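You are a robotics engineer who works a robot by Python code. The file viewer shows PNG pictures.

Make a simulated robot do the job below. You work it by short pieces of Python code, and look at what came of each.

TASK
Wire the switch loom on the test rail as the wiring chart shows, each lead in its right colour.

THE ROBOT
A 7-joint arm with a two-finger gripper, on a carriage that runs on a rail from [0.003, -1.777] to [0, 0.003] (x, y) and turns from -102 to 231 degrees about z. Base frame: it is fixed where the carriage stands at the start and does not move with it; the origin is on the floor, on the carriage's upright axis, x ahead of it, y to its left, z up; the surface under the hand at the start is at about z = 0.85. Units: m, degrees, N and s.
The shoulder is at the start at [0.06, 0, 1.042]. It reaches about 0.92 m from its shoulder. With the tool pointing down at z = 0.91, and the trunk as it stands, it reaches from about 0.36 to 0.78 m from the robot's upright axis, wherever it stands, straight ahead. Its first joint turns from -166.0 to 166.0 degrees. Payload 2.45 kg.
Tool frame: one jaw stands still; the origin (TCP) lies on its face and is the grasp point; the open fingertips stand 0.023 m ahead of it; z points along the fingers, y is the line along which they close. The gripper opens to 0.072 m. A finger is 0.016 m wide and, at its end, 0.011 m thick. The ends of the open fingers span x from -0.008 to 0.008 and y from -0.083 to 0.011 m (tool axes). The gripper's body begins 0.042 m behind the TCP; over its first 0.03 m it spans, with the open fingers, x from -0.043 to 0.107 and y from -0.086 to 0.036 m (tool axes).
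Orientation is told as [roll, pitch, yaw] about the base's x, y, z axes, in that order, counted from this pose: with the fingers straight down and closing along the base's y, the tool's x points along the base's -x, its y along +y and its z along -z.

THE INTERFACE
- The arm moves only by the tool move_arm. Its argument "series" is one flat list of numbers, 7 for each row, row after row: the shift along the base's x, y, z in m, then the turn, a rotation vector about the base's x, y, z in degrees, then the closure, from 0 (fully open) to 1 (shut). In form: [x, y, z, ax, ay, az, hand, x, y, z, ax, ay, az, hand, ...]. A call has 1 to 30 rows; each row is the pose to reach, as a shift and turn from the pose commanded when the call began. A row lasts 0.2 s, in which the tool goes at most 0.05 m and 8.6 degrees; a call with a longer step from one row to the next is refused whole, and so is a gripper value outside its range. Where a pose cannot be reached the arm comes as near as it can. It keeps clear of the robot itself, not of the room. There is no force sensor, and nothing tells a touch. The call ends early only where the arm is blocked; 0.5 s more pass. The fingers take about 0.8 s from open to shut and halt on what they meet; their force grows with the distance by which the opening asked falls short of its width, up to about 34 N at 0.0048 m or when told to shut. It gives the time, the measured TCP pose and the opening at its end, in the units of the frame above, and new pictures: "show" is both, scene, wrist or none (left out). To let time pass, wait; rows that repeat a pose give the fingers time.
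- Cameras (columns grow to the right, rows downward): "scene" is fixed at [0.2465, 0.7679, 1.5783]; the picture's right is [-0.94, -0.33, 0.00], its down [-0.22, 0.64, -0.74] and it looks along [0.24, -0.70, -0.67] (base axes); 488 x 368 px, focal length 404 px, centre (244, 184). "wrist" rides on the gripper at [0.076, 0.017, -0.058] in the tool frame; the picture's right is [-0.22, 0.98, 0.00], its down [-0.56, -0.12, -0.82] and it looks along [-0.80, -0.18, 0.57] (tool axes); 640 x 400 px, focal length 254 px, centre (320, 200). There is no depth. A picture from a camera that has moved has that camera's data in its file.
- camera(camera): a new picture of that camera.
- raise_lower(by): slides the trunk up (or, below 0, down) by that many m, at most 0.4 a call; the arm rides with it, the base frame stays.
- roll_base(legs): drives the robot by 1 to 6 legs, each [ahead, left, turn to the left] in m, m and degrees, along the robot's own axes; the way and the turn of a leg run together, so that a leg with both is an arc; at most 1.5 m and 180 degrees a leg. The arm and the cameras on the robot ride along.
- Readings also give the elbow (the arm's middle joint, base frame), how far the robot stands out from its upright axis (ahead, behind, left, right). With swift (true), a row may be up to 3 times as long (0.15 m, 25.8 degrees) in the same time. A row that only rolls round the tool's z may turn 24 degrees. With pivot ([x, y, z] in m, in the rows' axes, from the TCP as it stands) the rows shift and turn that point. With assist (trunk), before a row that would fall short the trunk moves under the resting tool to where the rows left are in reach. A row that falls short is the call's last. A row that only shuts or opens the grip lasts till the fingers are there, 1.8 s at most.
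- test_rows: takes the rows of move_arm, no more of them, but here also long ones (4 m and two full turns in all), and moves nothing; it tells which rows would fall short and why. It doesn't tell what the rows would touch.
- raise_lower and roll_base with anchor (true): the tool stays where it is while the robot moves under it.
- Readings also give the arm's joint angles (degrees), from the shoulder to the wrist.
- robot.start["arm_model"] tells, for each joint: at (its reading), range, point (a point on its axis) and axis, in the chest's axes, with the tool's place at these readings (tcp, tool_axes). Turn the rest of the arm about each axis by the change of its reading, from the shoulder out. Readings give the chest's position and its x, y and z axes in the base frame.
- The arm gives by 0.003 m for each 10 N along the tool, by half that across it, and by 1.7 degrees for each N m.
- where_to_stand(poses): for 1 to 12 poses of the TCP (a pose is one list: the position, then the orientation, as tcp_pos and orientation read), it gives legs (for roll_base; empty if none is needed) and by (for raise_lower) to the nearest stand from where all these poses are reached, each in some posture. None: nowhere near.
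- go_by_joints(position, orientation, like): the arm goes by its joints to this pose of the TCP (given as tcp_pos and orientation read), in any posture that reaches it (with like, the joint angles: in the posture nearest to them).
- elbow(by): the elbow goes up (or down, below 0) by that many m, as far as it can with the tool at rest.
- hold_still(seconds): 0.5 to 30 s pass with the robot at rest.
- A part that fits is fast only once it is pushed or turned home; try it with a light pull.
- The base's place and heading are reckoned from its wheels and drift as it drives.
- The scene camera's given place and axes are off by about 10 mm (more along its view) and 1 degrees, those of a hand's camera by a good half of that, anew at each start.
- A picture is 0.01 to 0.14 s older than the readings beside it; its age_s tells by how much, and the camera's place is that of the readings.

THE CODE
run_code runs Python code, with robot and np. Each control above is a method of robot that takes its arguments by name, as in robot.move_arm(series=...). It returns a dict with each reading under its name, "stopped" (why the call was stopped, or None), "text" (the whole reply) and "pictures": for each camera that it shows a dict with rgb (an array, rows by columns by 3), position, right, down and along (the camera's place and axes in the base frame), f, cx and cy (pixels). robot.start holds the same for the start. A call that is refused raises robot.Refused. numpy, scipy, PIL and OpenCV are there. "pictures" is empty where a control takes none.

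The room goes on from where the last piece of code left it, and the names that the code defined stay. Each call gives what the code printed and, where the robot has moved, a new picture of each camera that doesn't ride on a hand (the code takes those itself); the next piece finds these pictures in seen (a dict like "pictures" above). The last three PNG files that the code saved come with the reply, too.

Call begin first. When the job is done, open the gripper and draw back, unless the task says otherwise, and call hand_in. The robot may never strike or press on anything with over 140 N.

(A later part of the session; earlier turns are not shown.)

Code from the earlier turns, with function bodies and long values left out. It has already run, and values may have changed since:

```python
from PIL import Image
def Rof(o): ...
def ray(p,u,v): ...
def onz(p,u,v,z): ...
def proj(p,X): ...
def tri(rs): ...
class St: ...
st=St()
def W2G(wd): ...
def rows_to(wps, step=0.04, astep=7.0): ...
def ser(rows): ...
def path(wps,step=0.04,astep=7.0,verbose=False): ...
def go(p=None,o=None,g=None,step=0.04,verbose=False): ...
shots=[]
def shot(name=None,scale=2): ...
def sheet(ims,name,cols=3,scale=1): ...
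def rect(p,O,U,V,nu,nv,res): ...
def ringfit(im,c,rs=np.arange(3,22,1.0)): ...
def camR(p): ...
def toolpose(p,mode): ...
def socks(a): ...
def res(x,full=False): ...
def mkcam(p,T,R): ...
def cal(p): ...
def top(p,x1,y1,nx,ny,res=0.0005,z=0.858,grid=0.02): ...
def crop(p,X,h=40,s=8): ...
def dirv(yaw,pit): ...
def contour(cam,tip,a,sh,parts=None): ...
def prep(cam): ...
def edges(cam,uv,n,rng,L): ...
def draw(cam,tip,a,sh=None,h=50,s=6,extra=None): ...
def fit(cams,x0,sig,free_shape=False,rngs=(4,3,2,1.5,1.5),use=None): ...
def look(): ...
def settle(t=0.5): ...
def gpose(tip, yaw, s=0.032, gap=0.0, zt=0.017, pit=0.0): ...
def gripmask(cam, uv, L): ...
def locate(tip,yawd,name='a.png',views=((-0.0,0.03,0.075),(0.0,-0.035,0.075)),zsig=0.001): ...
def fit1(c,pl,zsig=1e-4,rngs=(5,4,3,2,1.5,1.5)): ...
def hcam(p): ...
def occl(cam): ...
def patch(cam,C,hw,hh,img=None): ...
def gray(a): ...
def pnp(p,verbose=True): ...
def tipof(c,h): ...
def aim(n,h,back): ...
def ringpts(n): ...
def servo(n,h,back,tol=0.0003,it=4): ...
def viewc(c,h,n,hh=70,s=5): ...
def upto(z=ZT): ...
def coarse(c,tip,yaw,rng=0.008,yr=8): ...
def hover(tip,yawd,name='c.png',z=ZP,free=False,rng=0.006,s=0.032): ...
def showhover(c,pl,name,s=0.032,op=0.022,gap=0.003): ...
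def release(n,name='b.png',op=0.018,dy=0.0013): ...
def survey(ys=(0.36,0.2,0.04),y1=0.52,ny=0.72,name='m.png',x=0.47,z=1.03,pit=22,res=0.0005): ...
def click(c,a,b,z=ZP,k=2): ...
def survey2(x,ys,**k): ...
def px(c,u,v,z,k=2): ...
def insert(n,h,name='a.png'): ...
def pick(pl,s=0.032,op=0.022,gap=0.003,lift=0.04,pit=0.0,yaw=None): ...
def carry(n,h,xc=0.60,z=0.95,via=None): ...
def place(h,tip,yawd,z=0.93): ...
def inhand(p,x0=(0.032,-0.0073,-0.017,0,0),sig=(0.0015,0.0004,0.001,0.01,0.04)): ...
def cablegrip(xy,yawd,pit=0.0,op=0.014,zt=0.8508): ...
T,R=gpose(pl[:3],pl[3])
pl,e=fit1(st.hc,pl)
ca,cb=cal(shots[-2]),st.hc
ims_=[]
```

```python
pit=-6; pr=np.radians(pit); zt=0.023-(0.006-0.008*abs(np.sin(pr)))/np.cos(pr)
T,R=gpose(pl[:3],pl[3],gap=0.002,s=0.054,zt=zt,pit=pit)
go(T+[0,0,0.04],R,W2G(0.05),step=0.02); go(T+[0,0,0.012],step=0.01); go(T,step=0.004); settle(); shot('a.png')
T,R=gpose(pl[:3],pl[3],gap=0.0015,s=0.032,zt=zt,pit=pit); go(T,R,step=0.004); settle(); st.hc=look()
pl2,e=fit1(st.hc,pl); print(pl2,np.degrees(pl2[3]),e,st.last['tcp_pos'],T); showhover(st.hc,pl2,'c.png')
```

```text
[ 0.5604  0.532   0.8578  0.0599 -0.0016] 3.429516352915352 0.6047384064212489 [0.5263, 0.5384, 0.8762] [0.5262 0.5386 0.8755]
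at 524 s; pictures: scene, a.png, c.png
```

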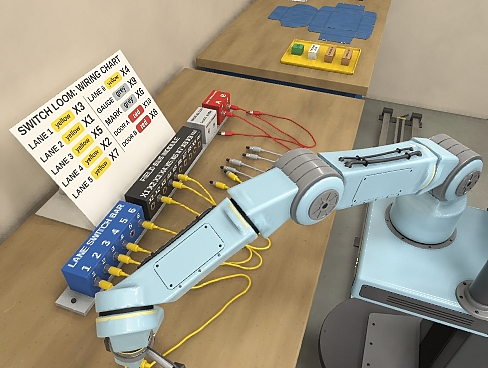

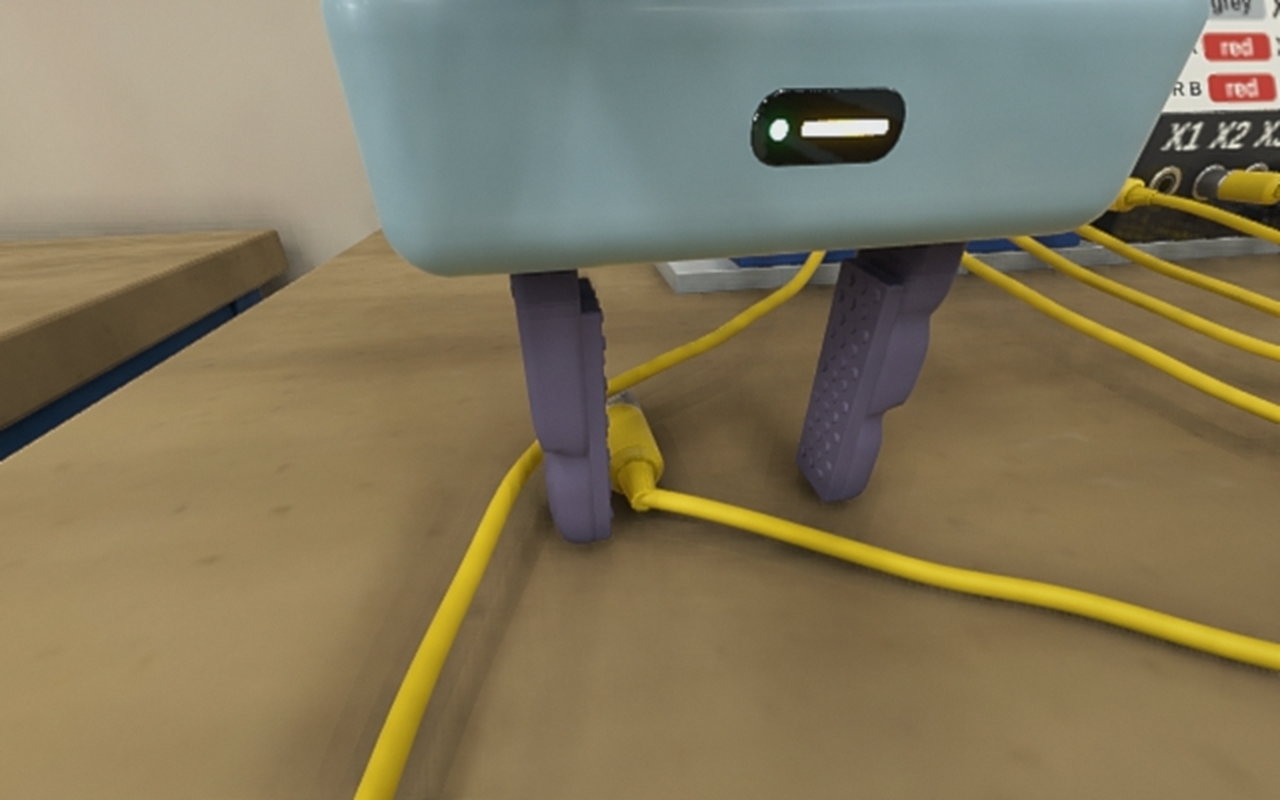

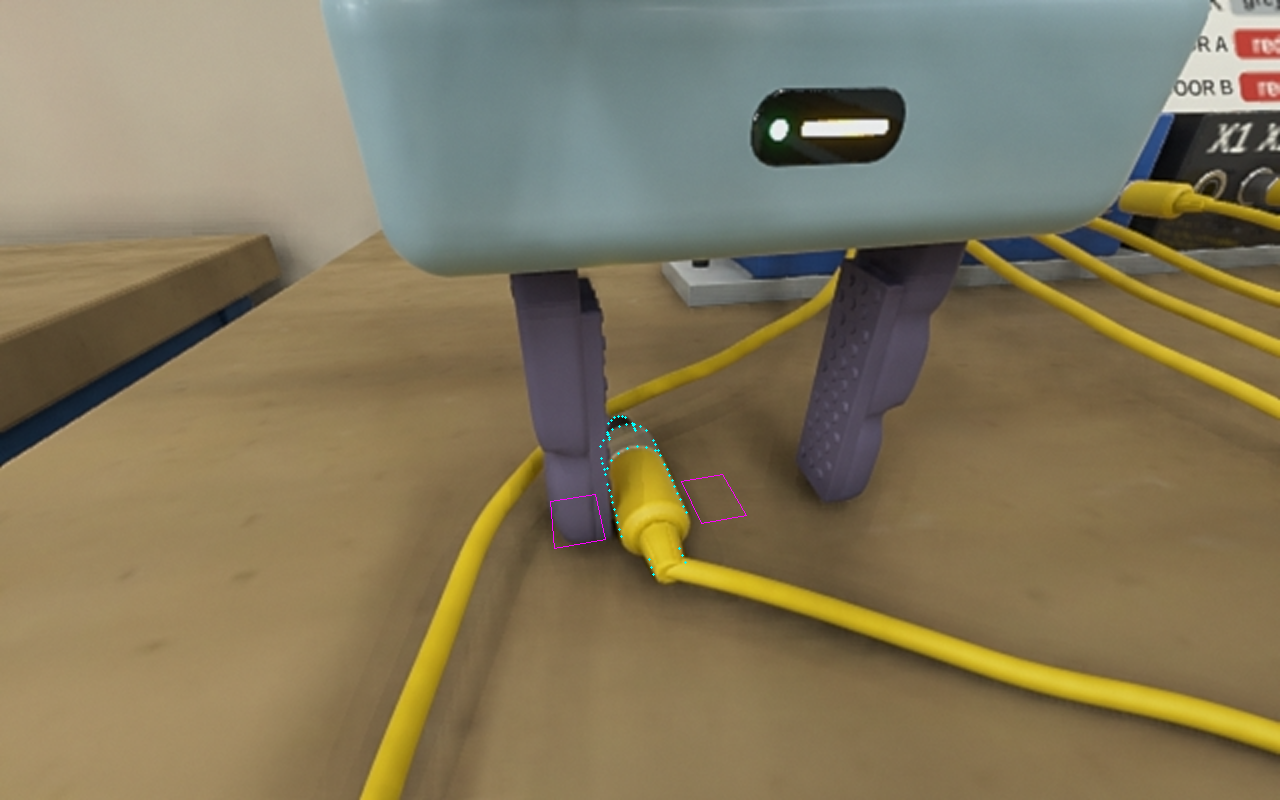

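```python
go(g=W2G(0.022)); go(g=W2G(0.013)); go(g=1.0); go(st.p+[0,0,0.002]); go(st.p+[-0.035,-0.015,0.002],step=0.008); go(st.p+[0,0,0.04],step=0.012); settle(); print(st.last['grip_width'])
h,st.him=inhand(shot(),x0=(0.0317*np.cos(pr),0,-zt+0.032*np.sin(pr),0,pr),sig=(0.0003,0,0.001,0,0.04))
h=carry('X1',h,z=0.97,via=[(0.52,0.45,0),(0.57,0.30,0),(0.60,0.205,0)])
Image.fromarray(st.him).save('a.png'); shot('b.png')
```

```text
0.0135
in hand [ 31.3396  -7.3537 -21.3829] [ 0.0156 -5.653 ] err 0.52
in hand [ 31.2686  -7.3902 -20.4959] [ 0.0354 -4.0042] err 0.83
at 537 s; pictures: scene, a.png, b.png
```

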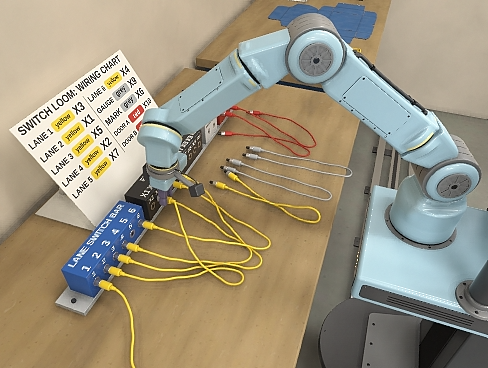

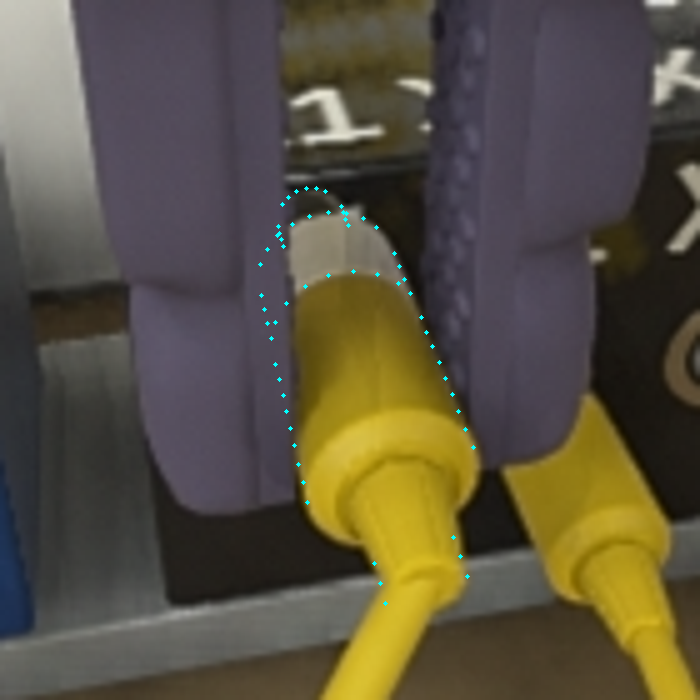

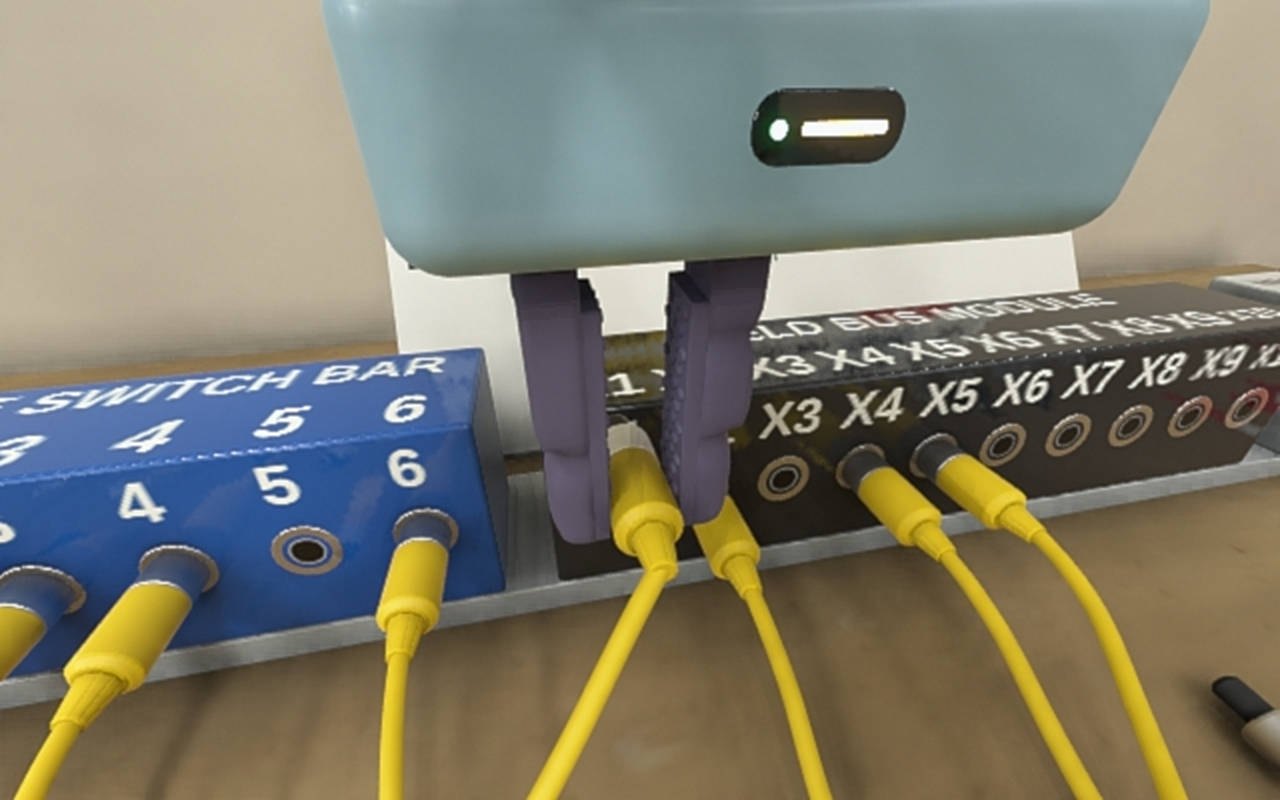

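```python
h[2]=-0.02105;h[4]=np.radians(-5.0)
insert('X1',h); release('X1',op=0.0175,dy=0.0012)
go([0.5,0.3,1.0]); go([0.42,0.52,0.99],[0,0,55],W2G(0.06)); settle(); st.hc=look(); Image.fromarray(st.hc['rgb'][::-1,::-1]).resize((1280,800)).save('c.png')
```

```text
pnp n=12 rms 0.16 shift [-0.37  0.54 -0.09] | err [ 1.21 -1.04 -0.04]
 d -1.5 tip [-1.82 -0.05  0.19] lag [ 1.06 -0.59 -0.01] [-0.1, -5.3, 0.3] 0.0135
 d 4.8 tip [ 3.36 -0.17  0.3 ] lag [ 2.01 -0.62 -0.43] [-0.1, -4.8, 0.0] 0.0135
 d 14.7 tip [11.4  -0.08  0.28] lag [ 3.78 -0.45 -0.38] [-0.2, -4.6, -0.1] 0.0135
 d 15.7 tip [11.41 -0.08  0.28] lag [ 4.77 -0.46 -0.39] [-0.2, -4.6, -0.1] 0.0135
 d 9.8 tip [11.39 -0.11  0.33] lag [-0.91 -0.18 -0.04] [-0.2, -5.3, 0.3] 0.0135
seated X1 [11.82 -0.22  0.3 ] [-0.1848 -1.0124] 0.63
at 553 s; pictures: scene, a.png, b.png, c.png
```

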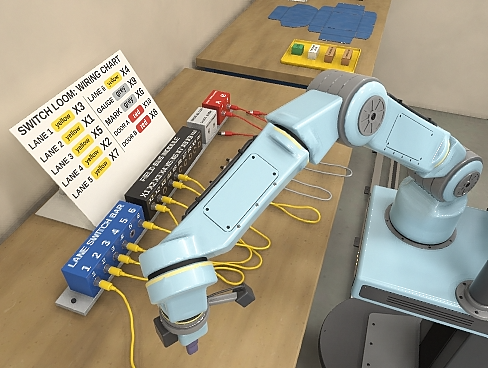

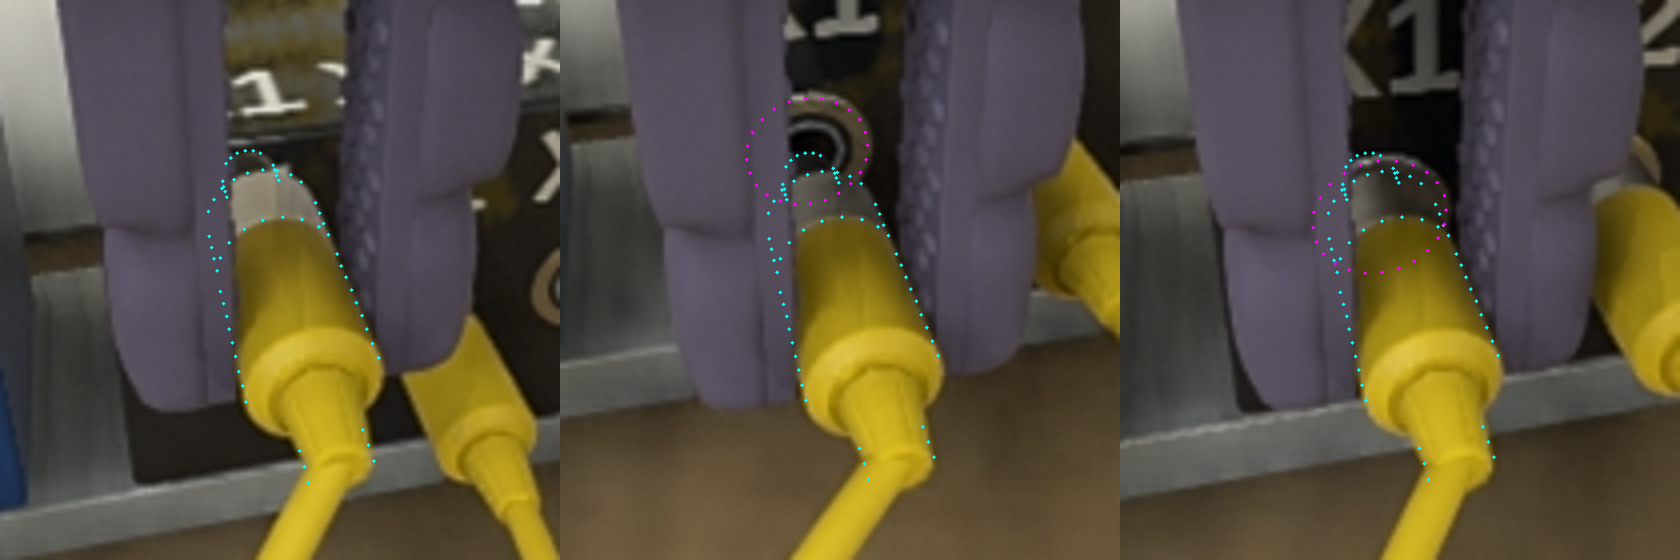

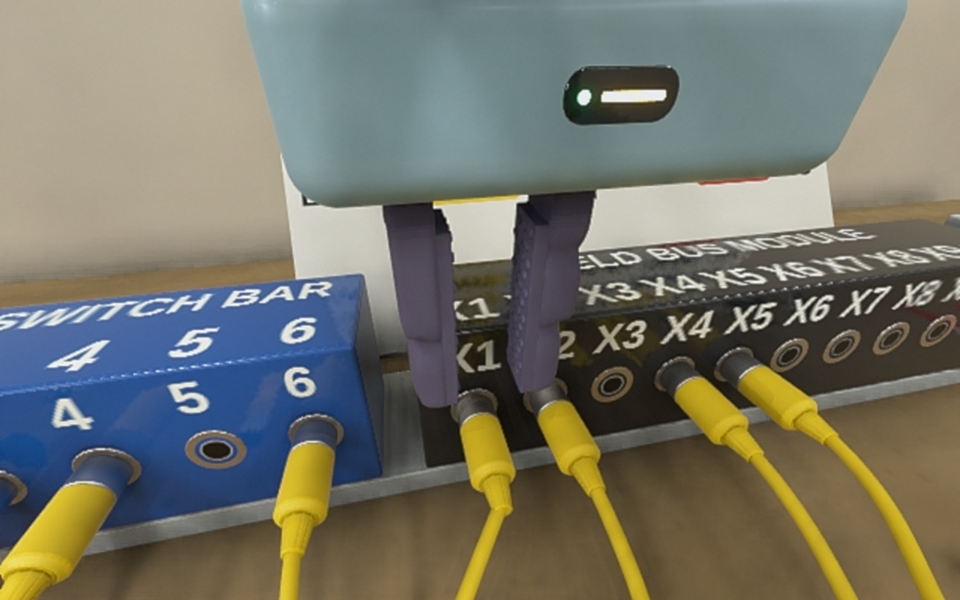

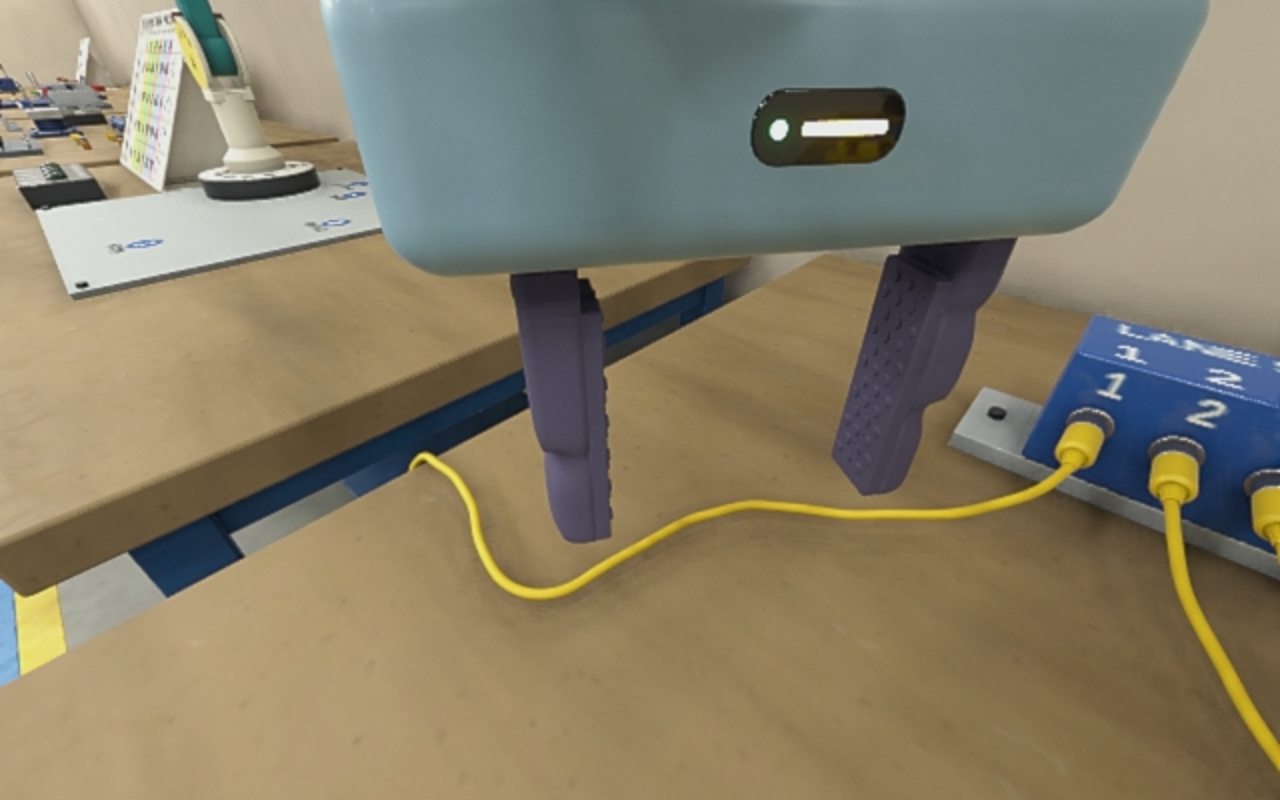

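```python
ca=st.hc
go([0.36,0.58,0.97],[0,0,35],W2G(0.06)); settle(); cb=look()
ims_=[]
for z in [0.8525,0.858,0.864]:
    A=top(ca,0.58,0.76,0.22,0.24,0.0004,z=z,grid=0.02).astype(float);B=top(cb,0.58,0.76,0.22,0.24,0.0004,z=z,grid=0.02).astype(float); ims_.append(((A+B)/2).astype(np.uint8))
sheet(ims_,'a.png',3); Image.fromarray(cb['rgb'][::-1,::-1]).resize((1280,800)).save('c.png')
```

```text
at 555 s; pictures: scene, a.png, c.png
```

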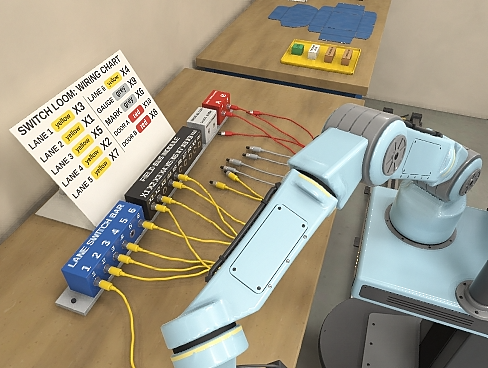

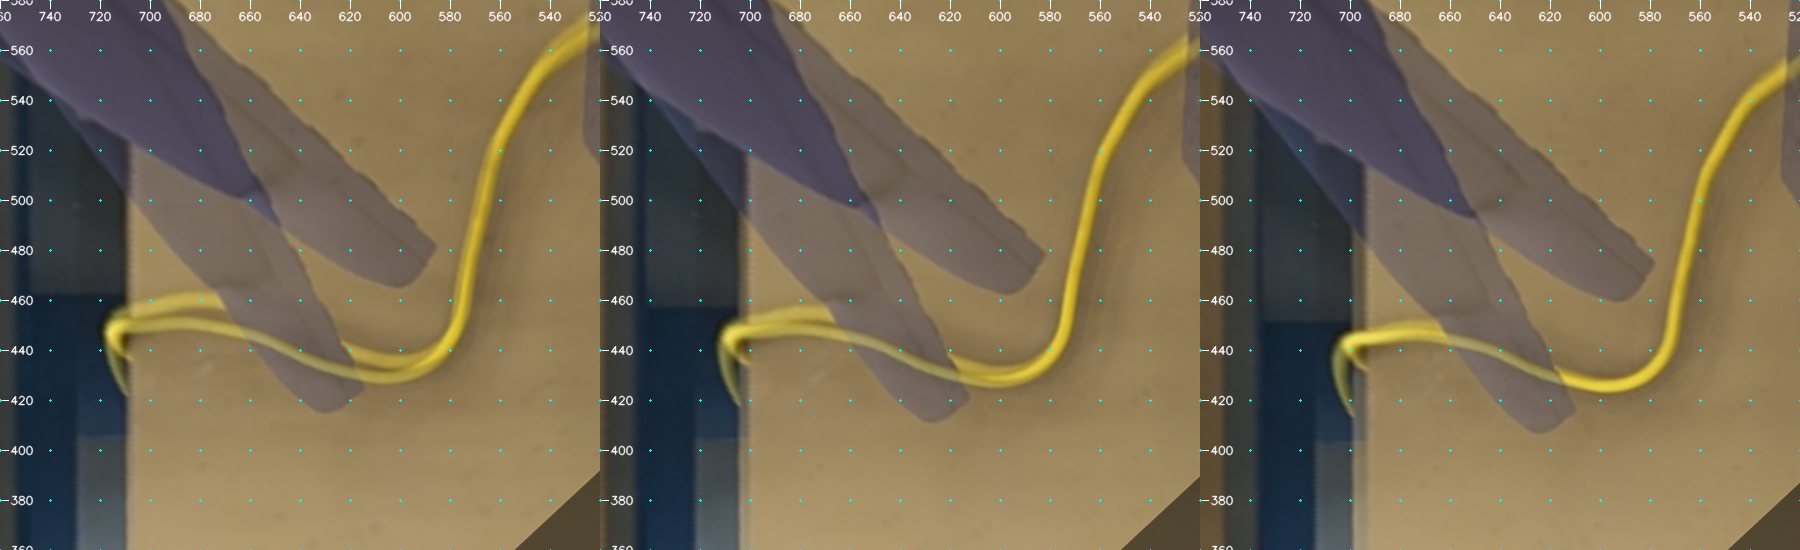

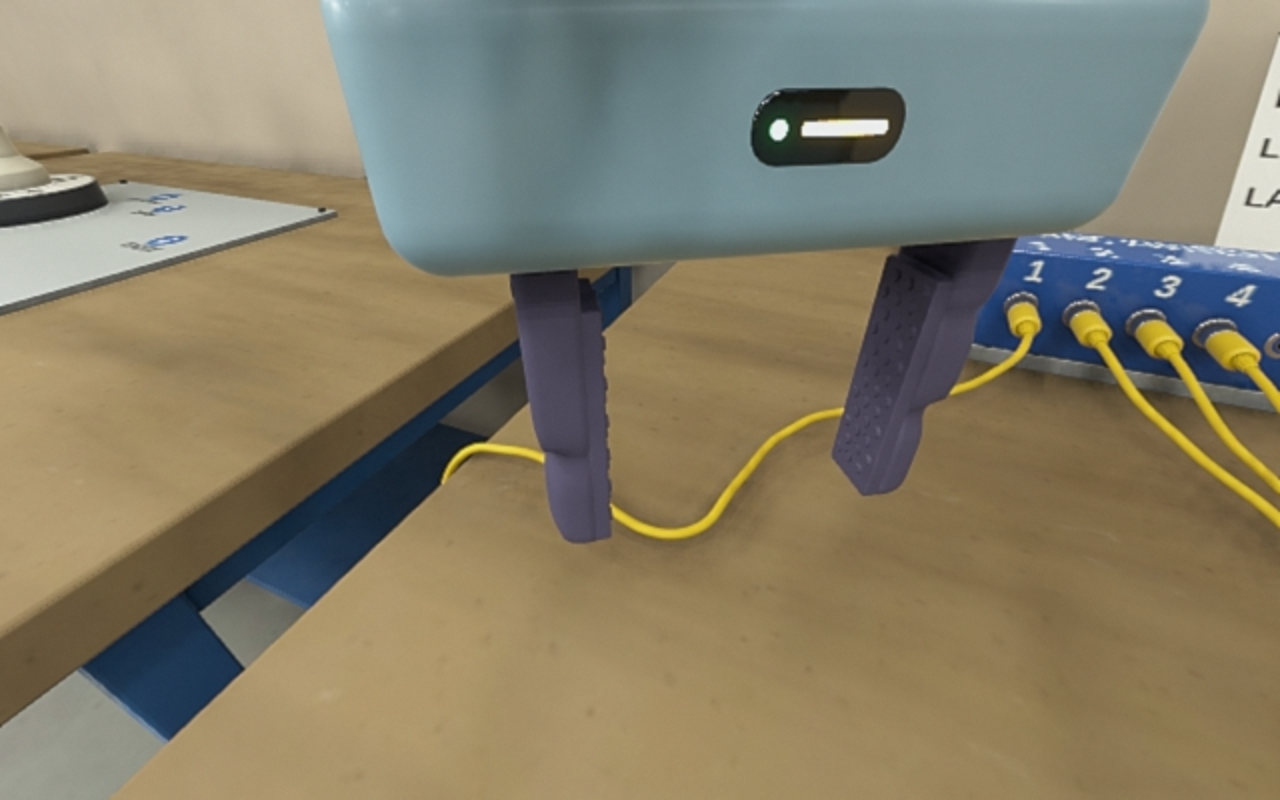

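```python
R=Rof([0,-15,68]); T=np.array([0.4385,0.641,0.858])-R@np.array([0,-0.010,0.023])
print(robot.test_rows(series=ser([(T+[0,0,0.05],R,0.7),(T,R,0.7),(np.array([0.44,0.60,0.99]),R,0.7),(np.array([0.46,0.54,1.09]),Rof([0,-15,55]),0.7),(np.array([0.47,0.49,1.14]),Rof([0,-10,40]),0.7)]))['text'])
go(T+[0,0,0.06],R,W2G(0.02)); go(T,step=0.01); settle(); shot('a.png')
go(T+R@np.array([0,-0.006,0])); go(g=W2G(0.001)); settle(); print(st.last['grip_width']); shot('b.png')
```

```text
every row is in reach
0.0032
at 561 s; pictures: scene, a.png, b.png
```

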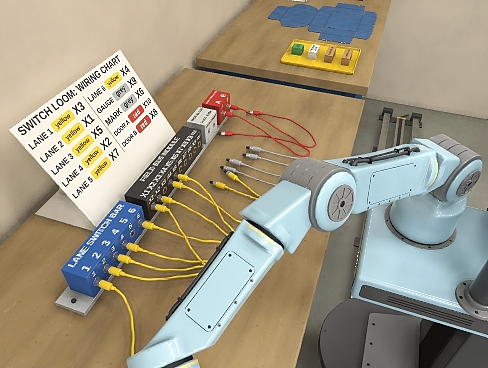

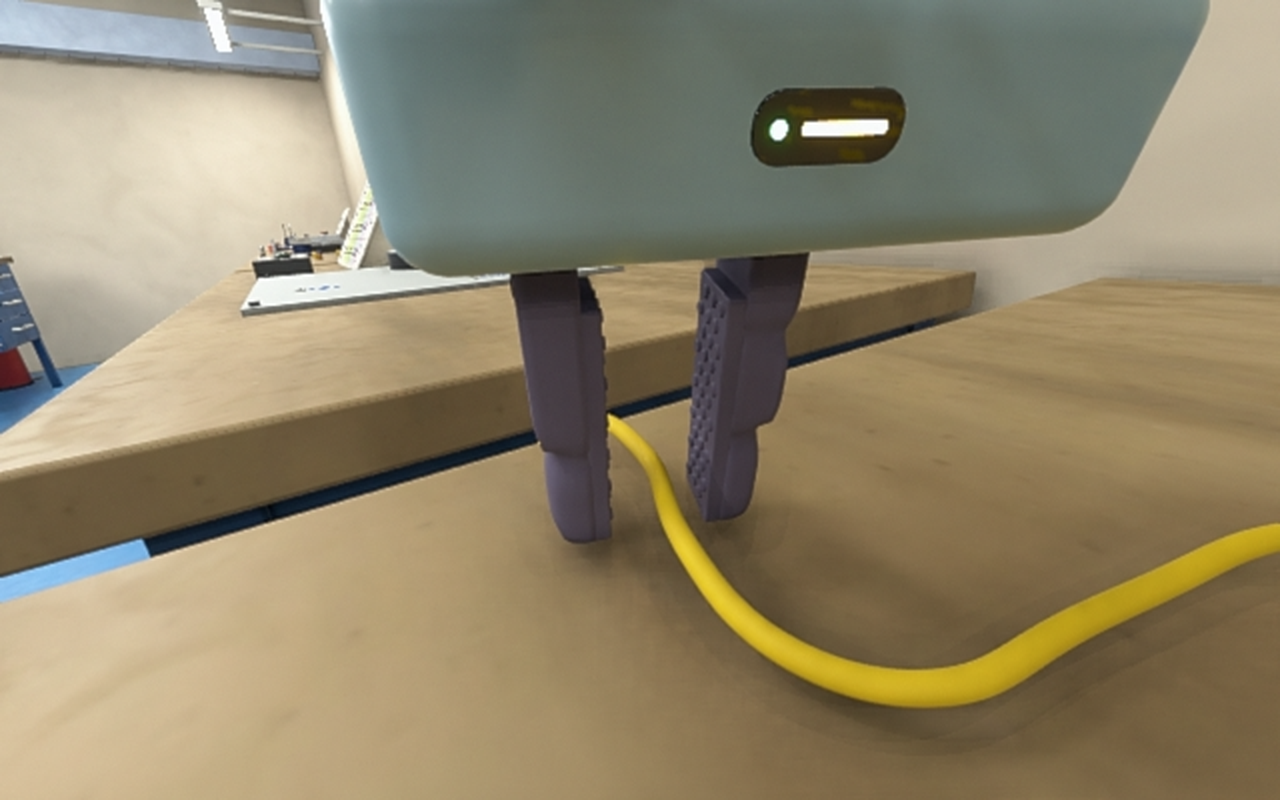

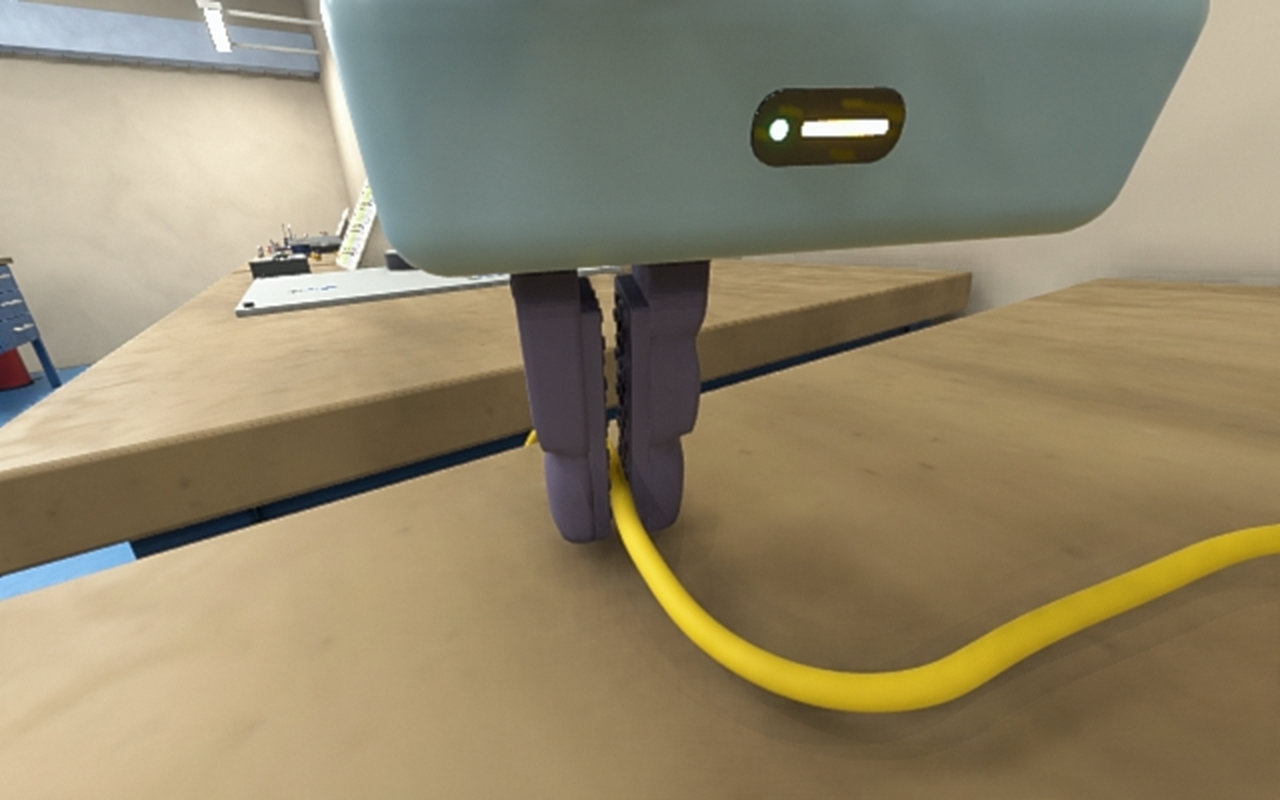

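```python
path([([0.44,0.60,0.99],R,None)],step=0.01); settle(); p1=shot()
path([([0.46,0.55,1.07],Rof([0,-10,58]),None)],step=0.008); settle(1); p2=shot(); print(st.last['grip_width'])
sheet([p['rgb'][::-1,::-1] for p in (p1,p2)],'a.png',2,1.4)
```

```text
0.0032
at 568 s; pictures: scene, a.png
```

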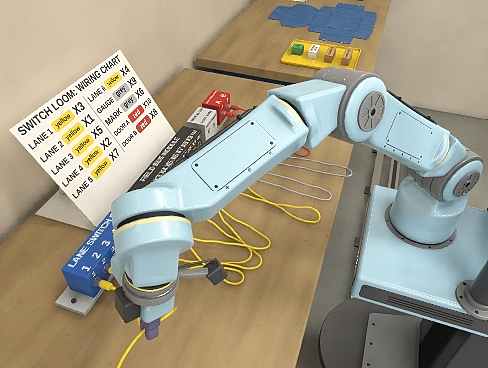

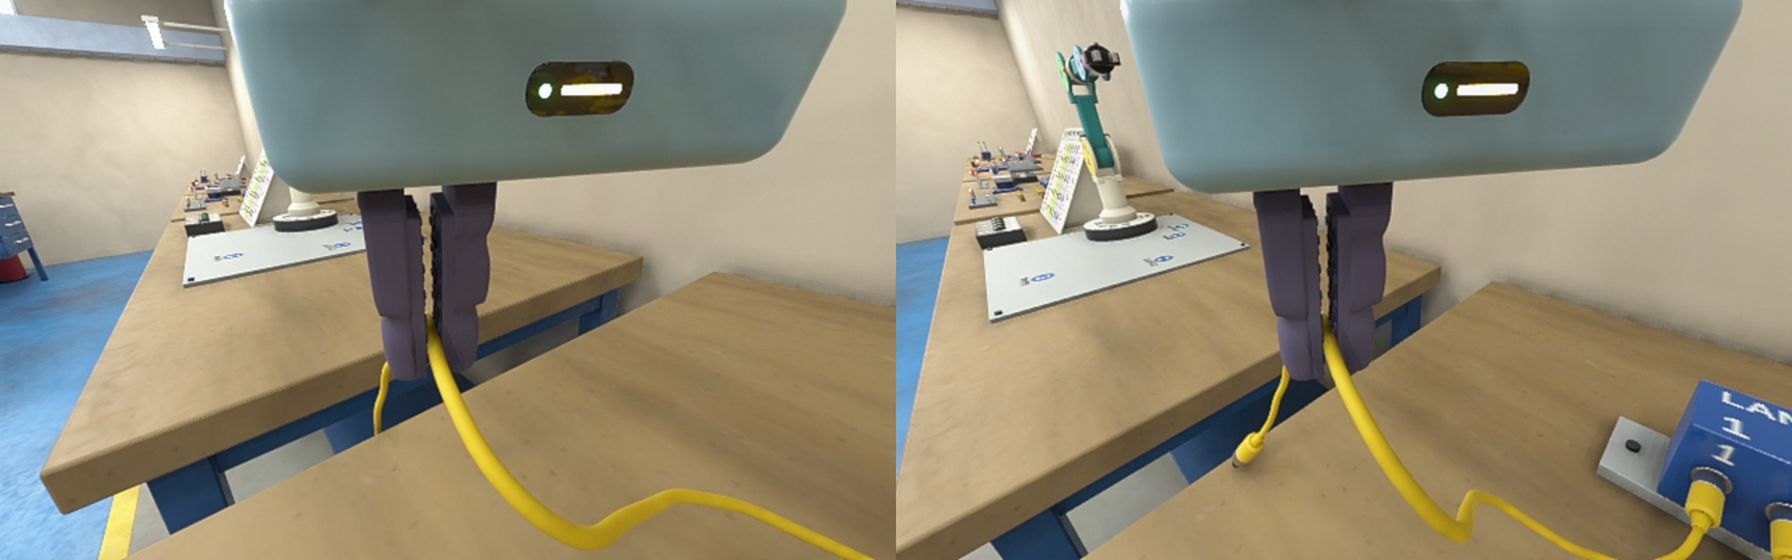

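```python
path([([0.465,0.51,1.10],Rof([0,-5,45]),None),([0.48,0.46,1.115],Rof([0,5,25]),None)],step=0.008,astep=3); settle(2); p2=shot('a.png'); print(st.last['grip_width'])
r=robot.camera(camera='scene'); Image.fromarray(r['pictures']['scene']['rgb']).resize((1220,920),Image.LANCZOS).save('b.png')
```

```text
0.0032
at 574 s; pictures: scene, a.png, b.png
```

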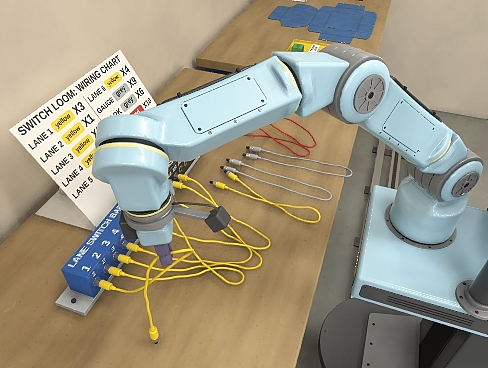

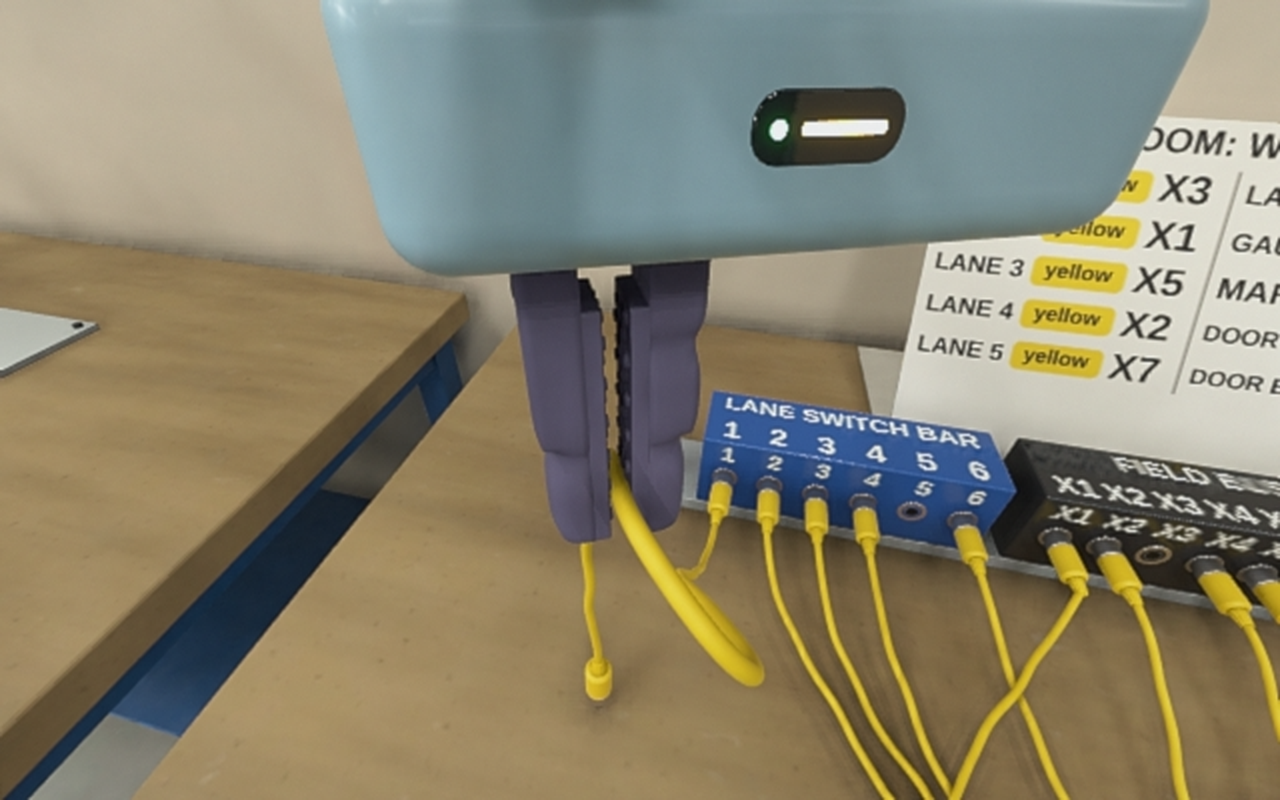

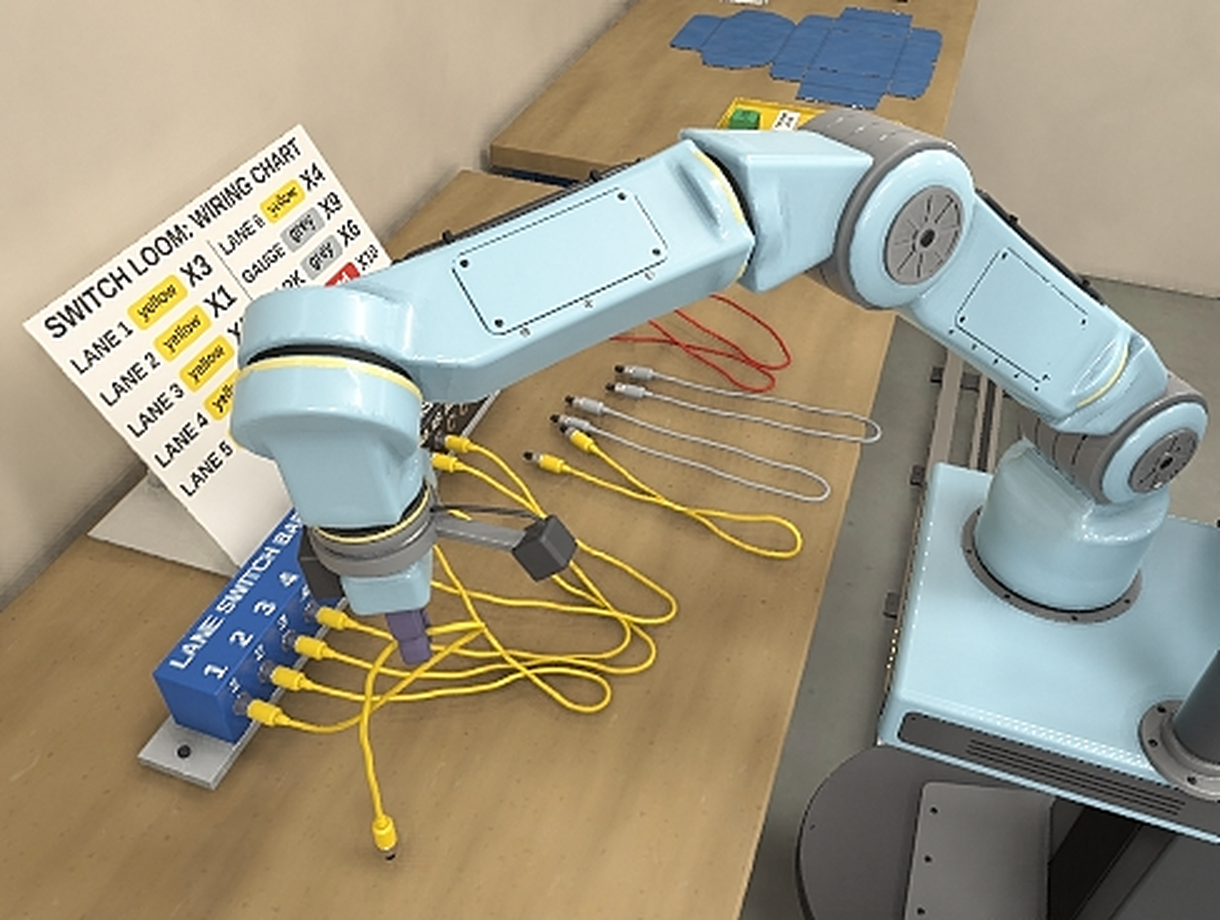

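```python
path([([0.545,0.48,1.125],Rof([0,0,35]),None)],step=0.008,astep=3); settle(1.5)
path([([0.53,0.46,1.09],Rof([0,-5,40]),None),([0.49,0.41,1.03],Rof([0,-10,45]),None),([0.445,0.355,0.95],Rof([0,-12,48]),None),([0.425,0.335,0.892],Rof([0,-12,50]),None)],step=0.008,astep=3); settle(1.5); shot('a.png')
r=robot.camera(camera='scene'); Image.fromarray(r['pictures']['scene']['rgb']).resize((1220,920),Image.LANCZOS).save('b.png')
```

```text
at 589 s; pictures: scene, a.png, b.png
```

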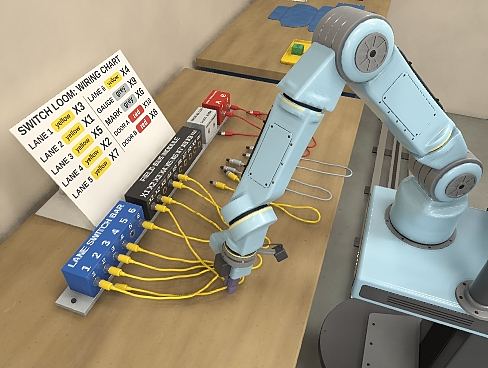

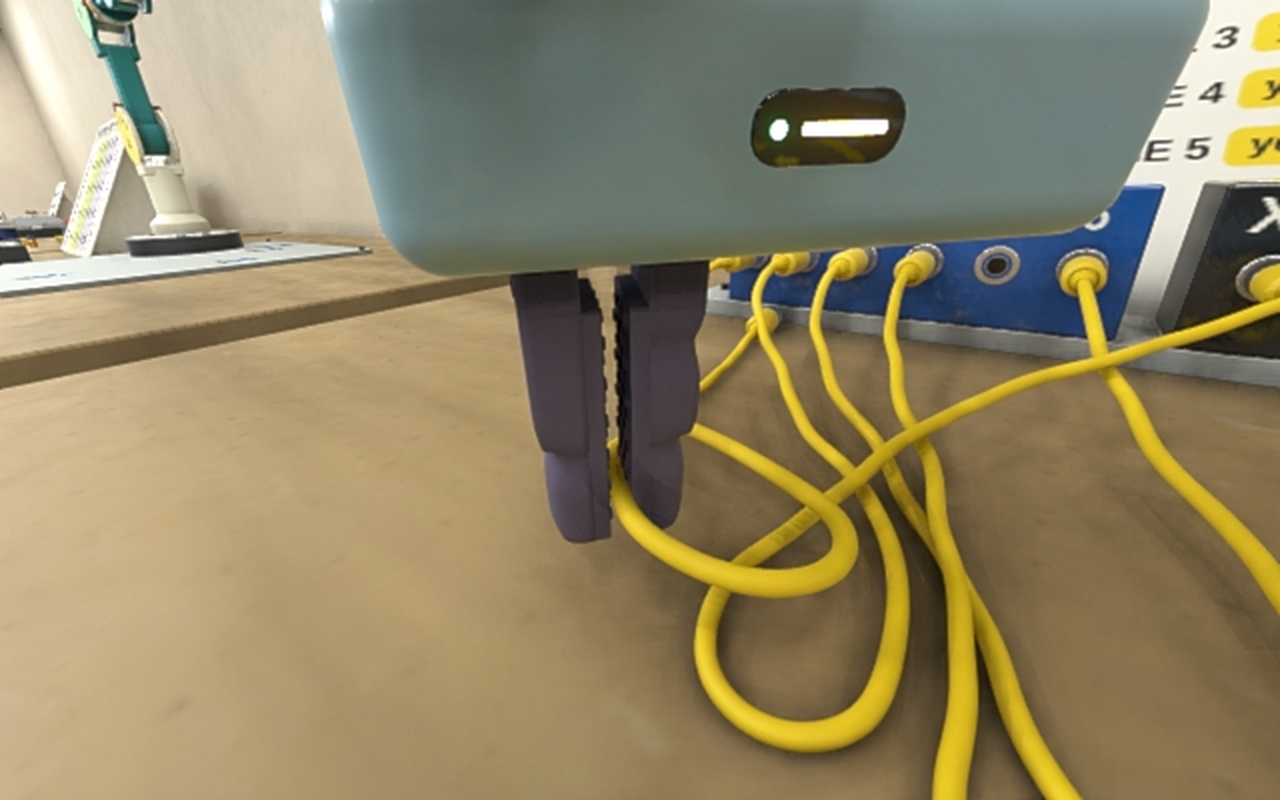

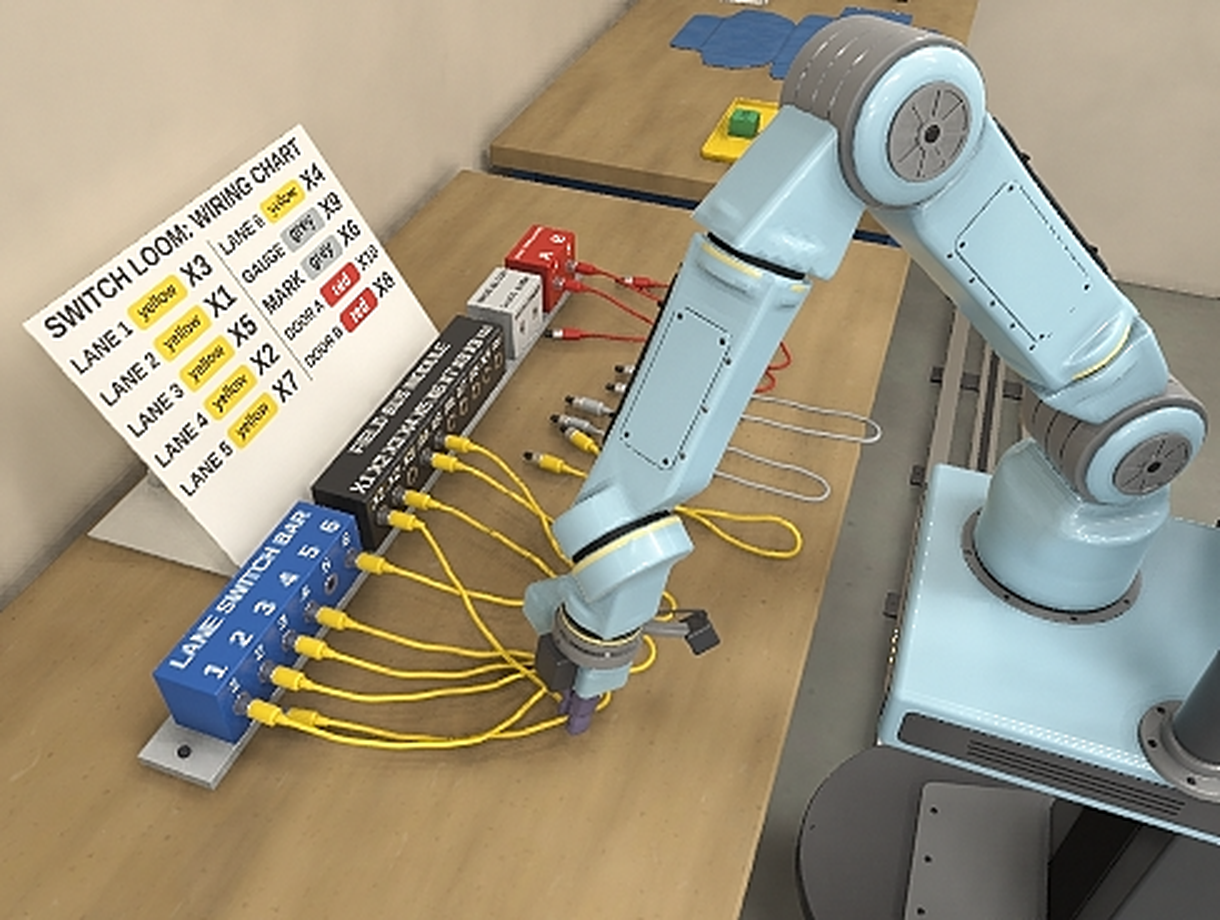

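```python
path([([0.405,0.40,0.895],Rof([0,-12,52]),None),([0.39,0.445,0.89],Rof([0,-12,48]),None)],step=0.006,astep=2); settle(2.5); shot('a.png')
r=robot.camera(camera='scene'); Image.fromarray(r['pictures']['scene']['rgb']).resize((1220,920),Image.LANCZOS).save('b.png')
```

```text
at 596 s; pictures: scene, a.png, b.png
```

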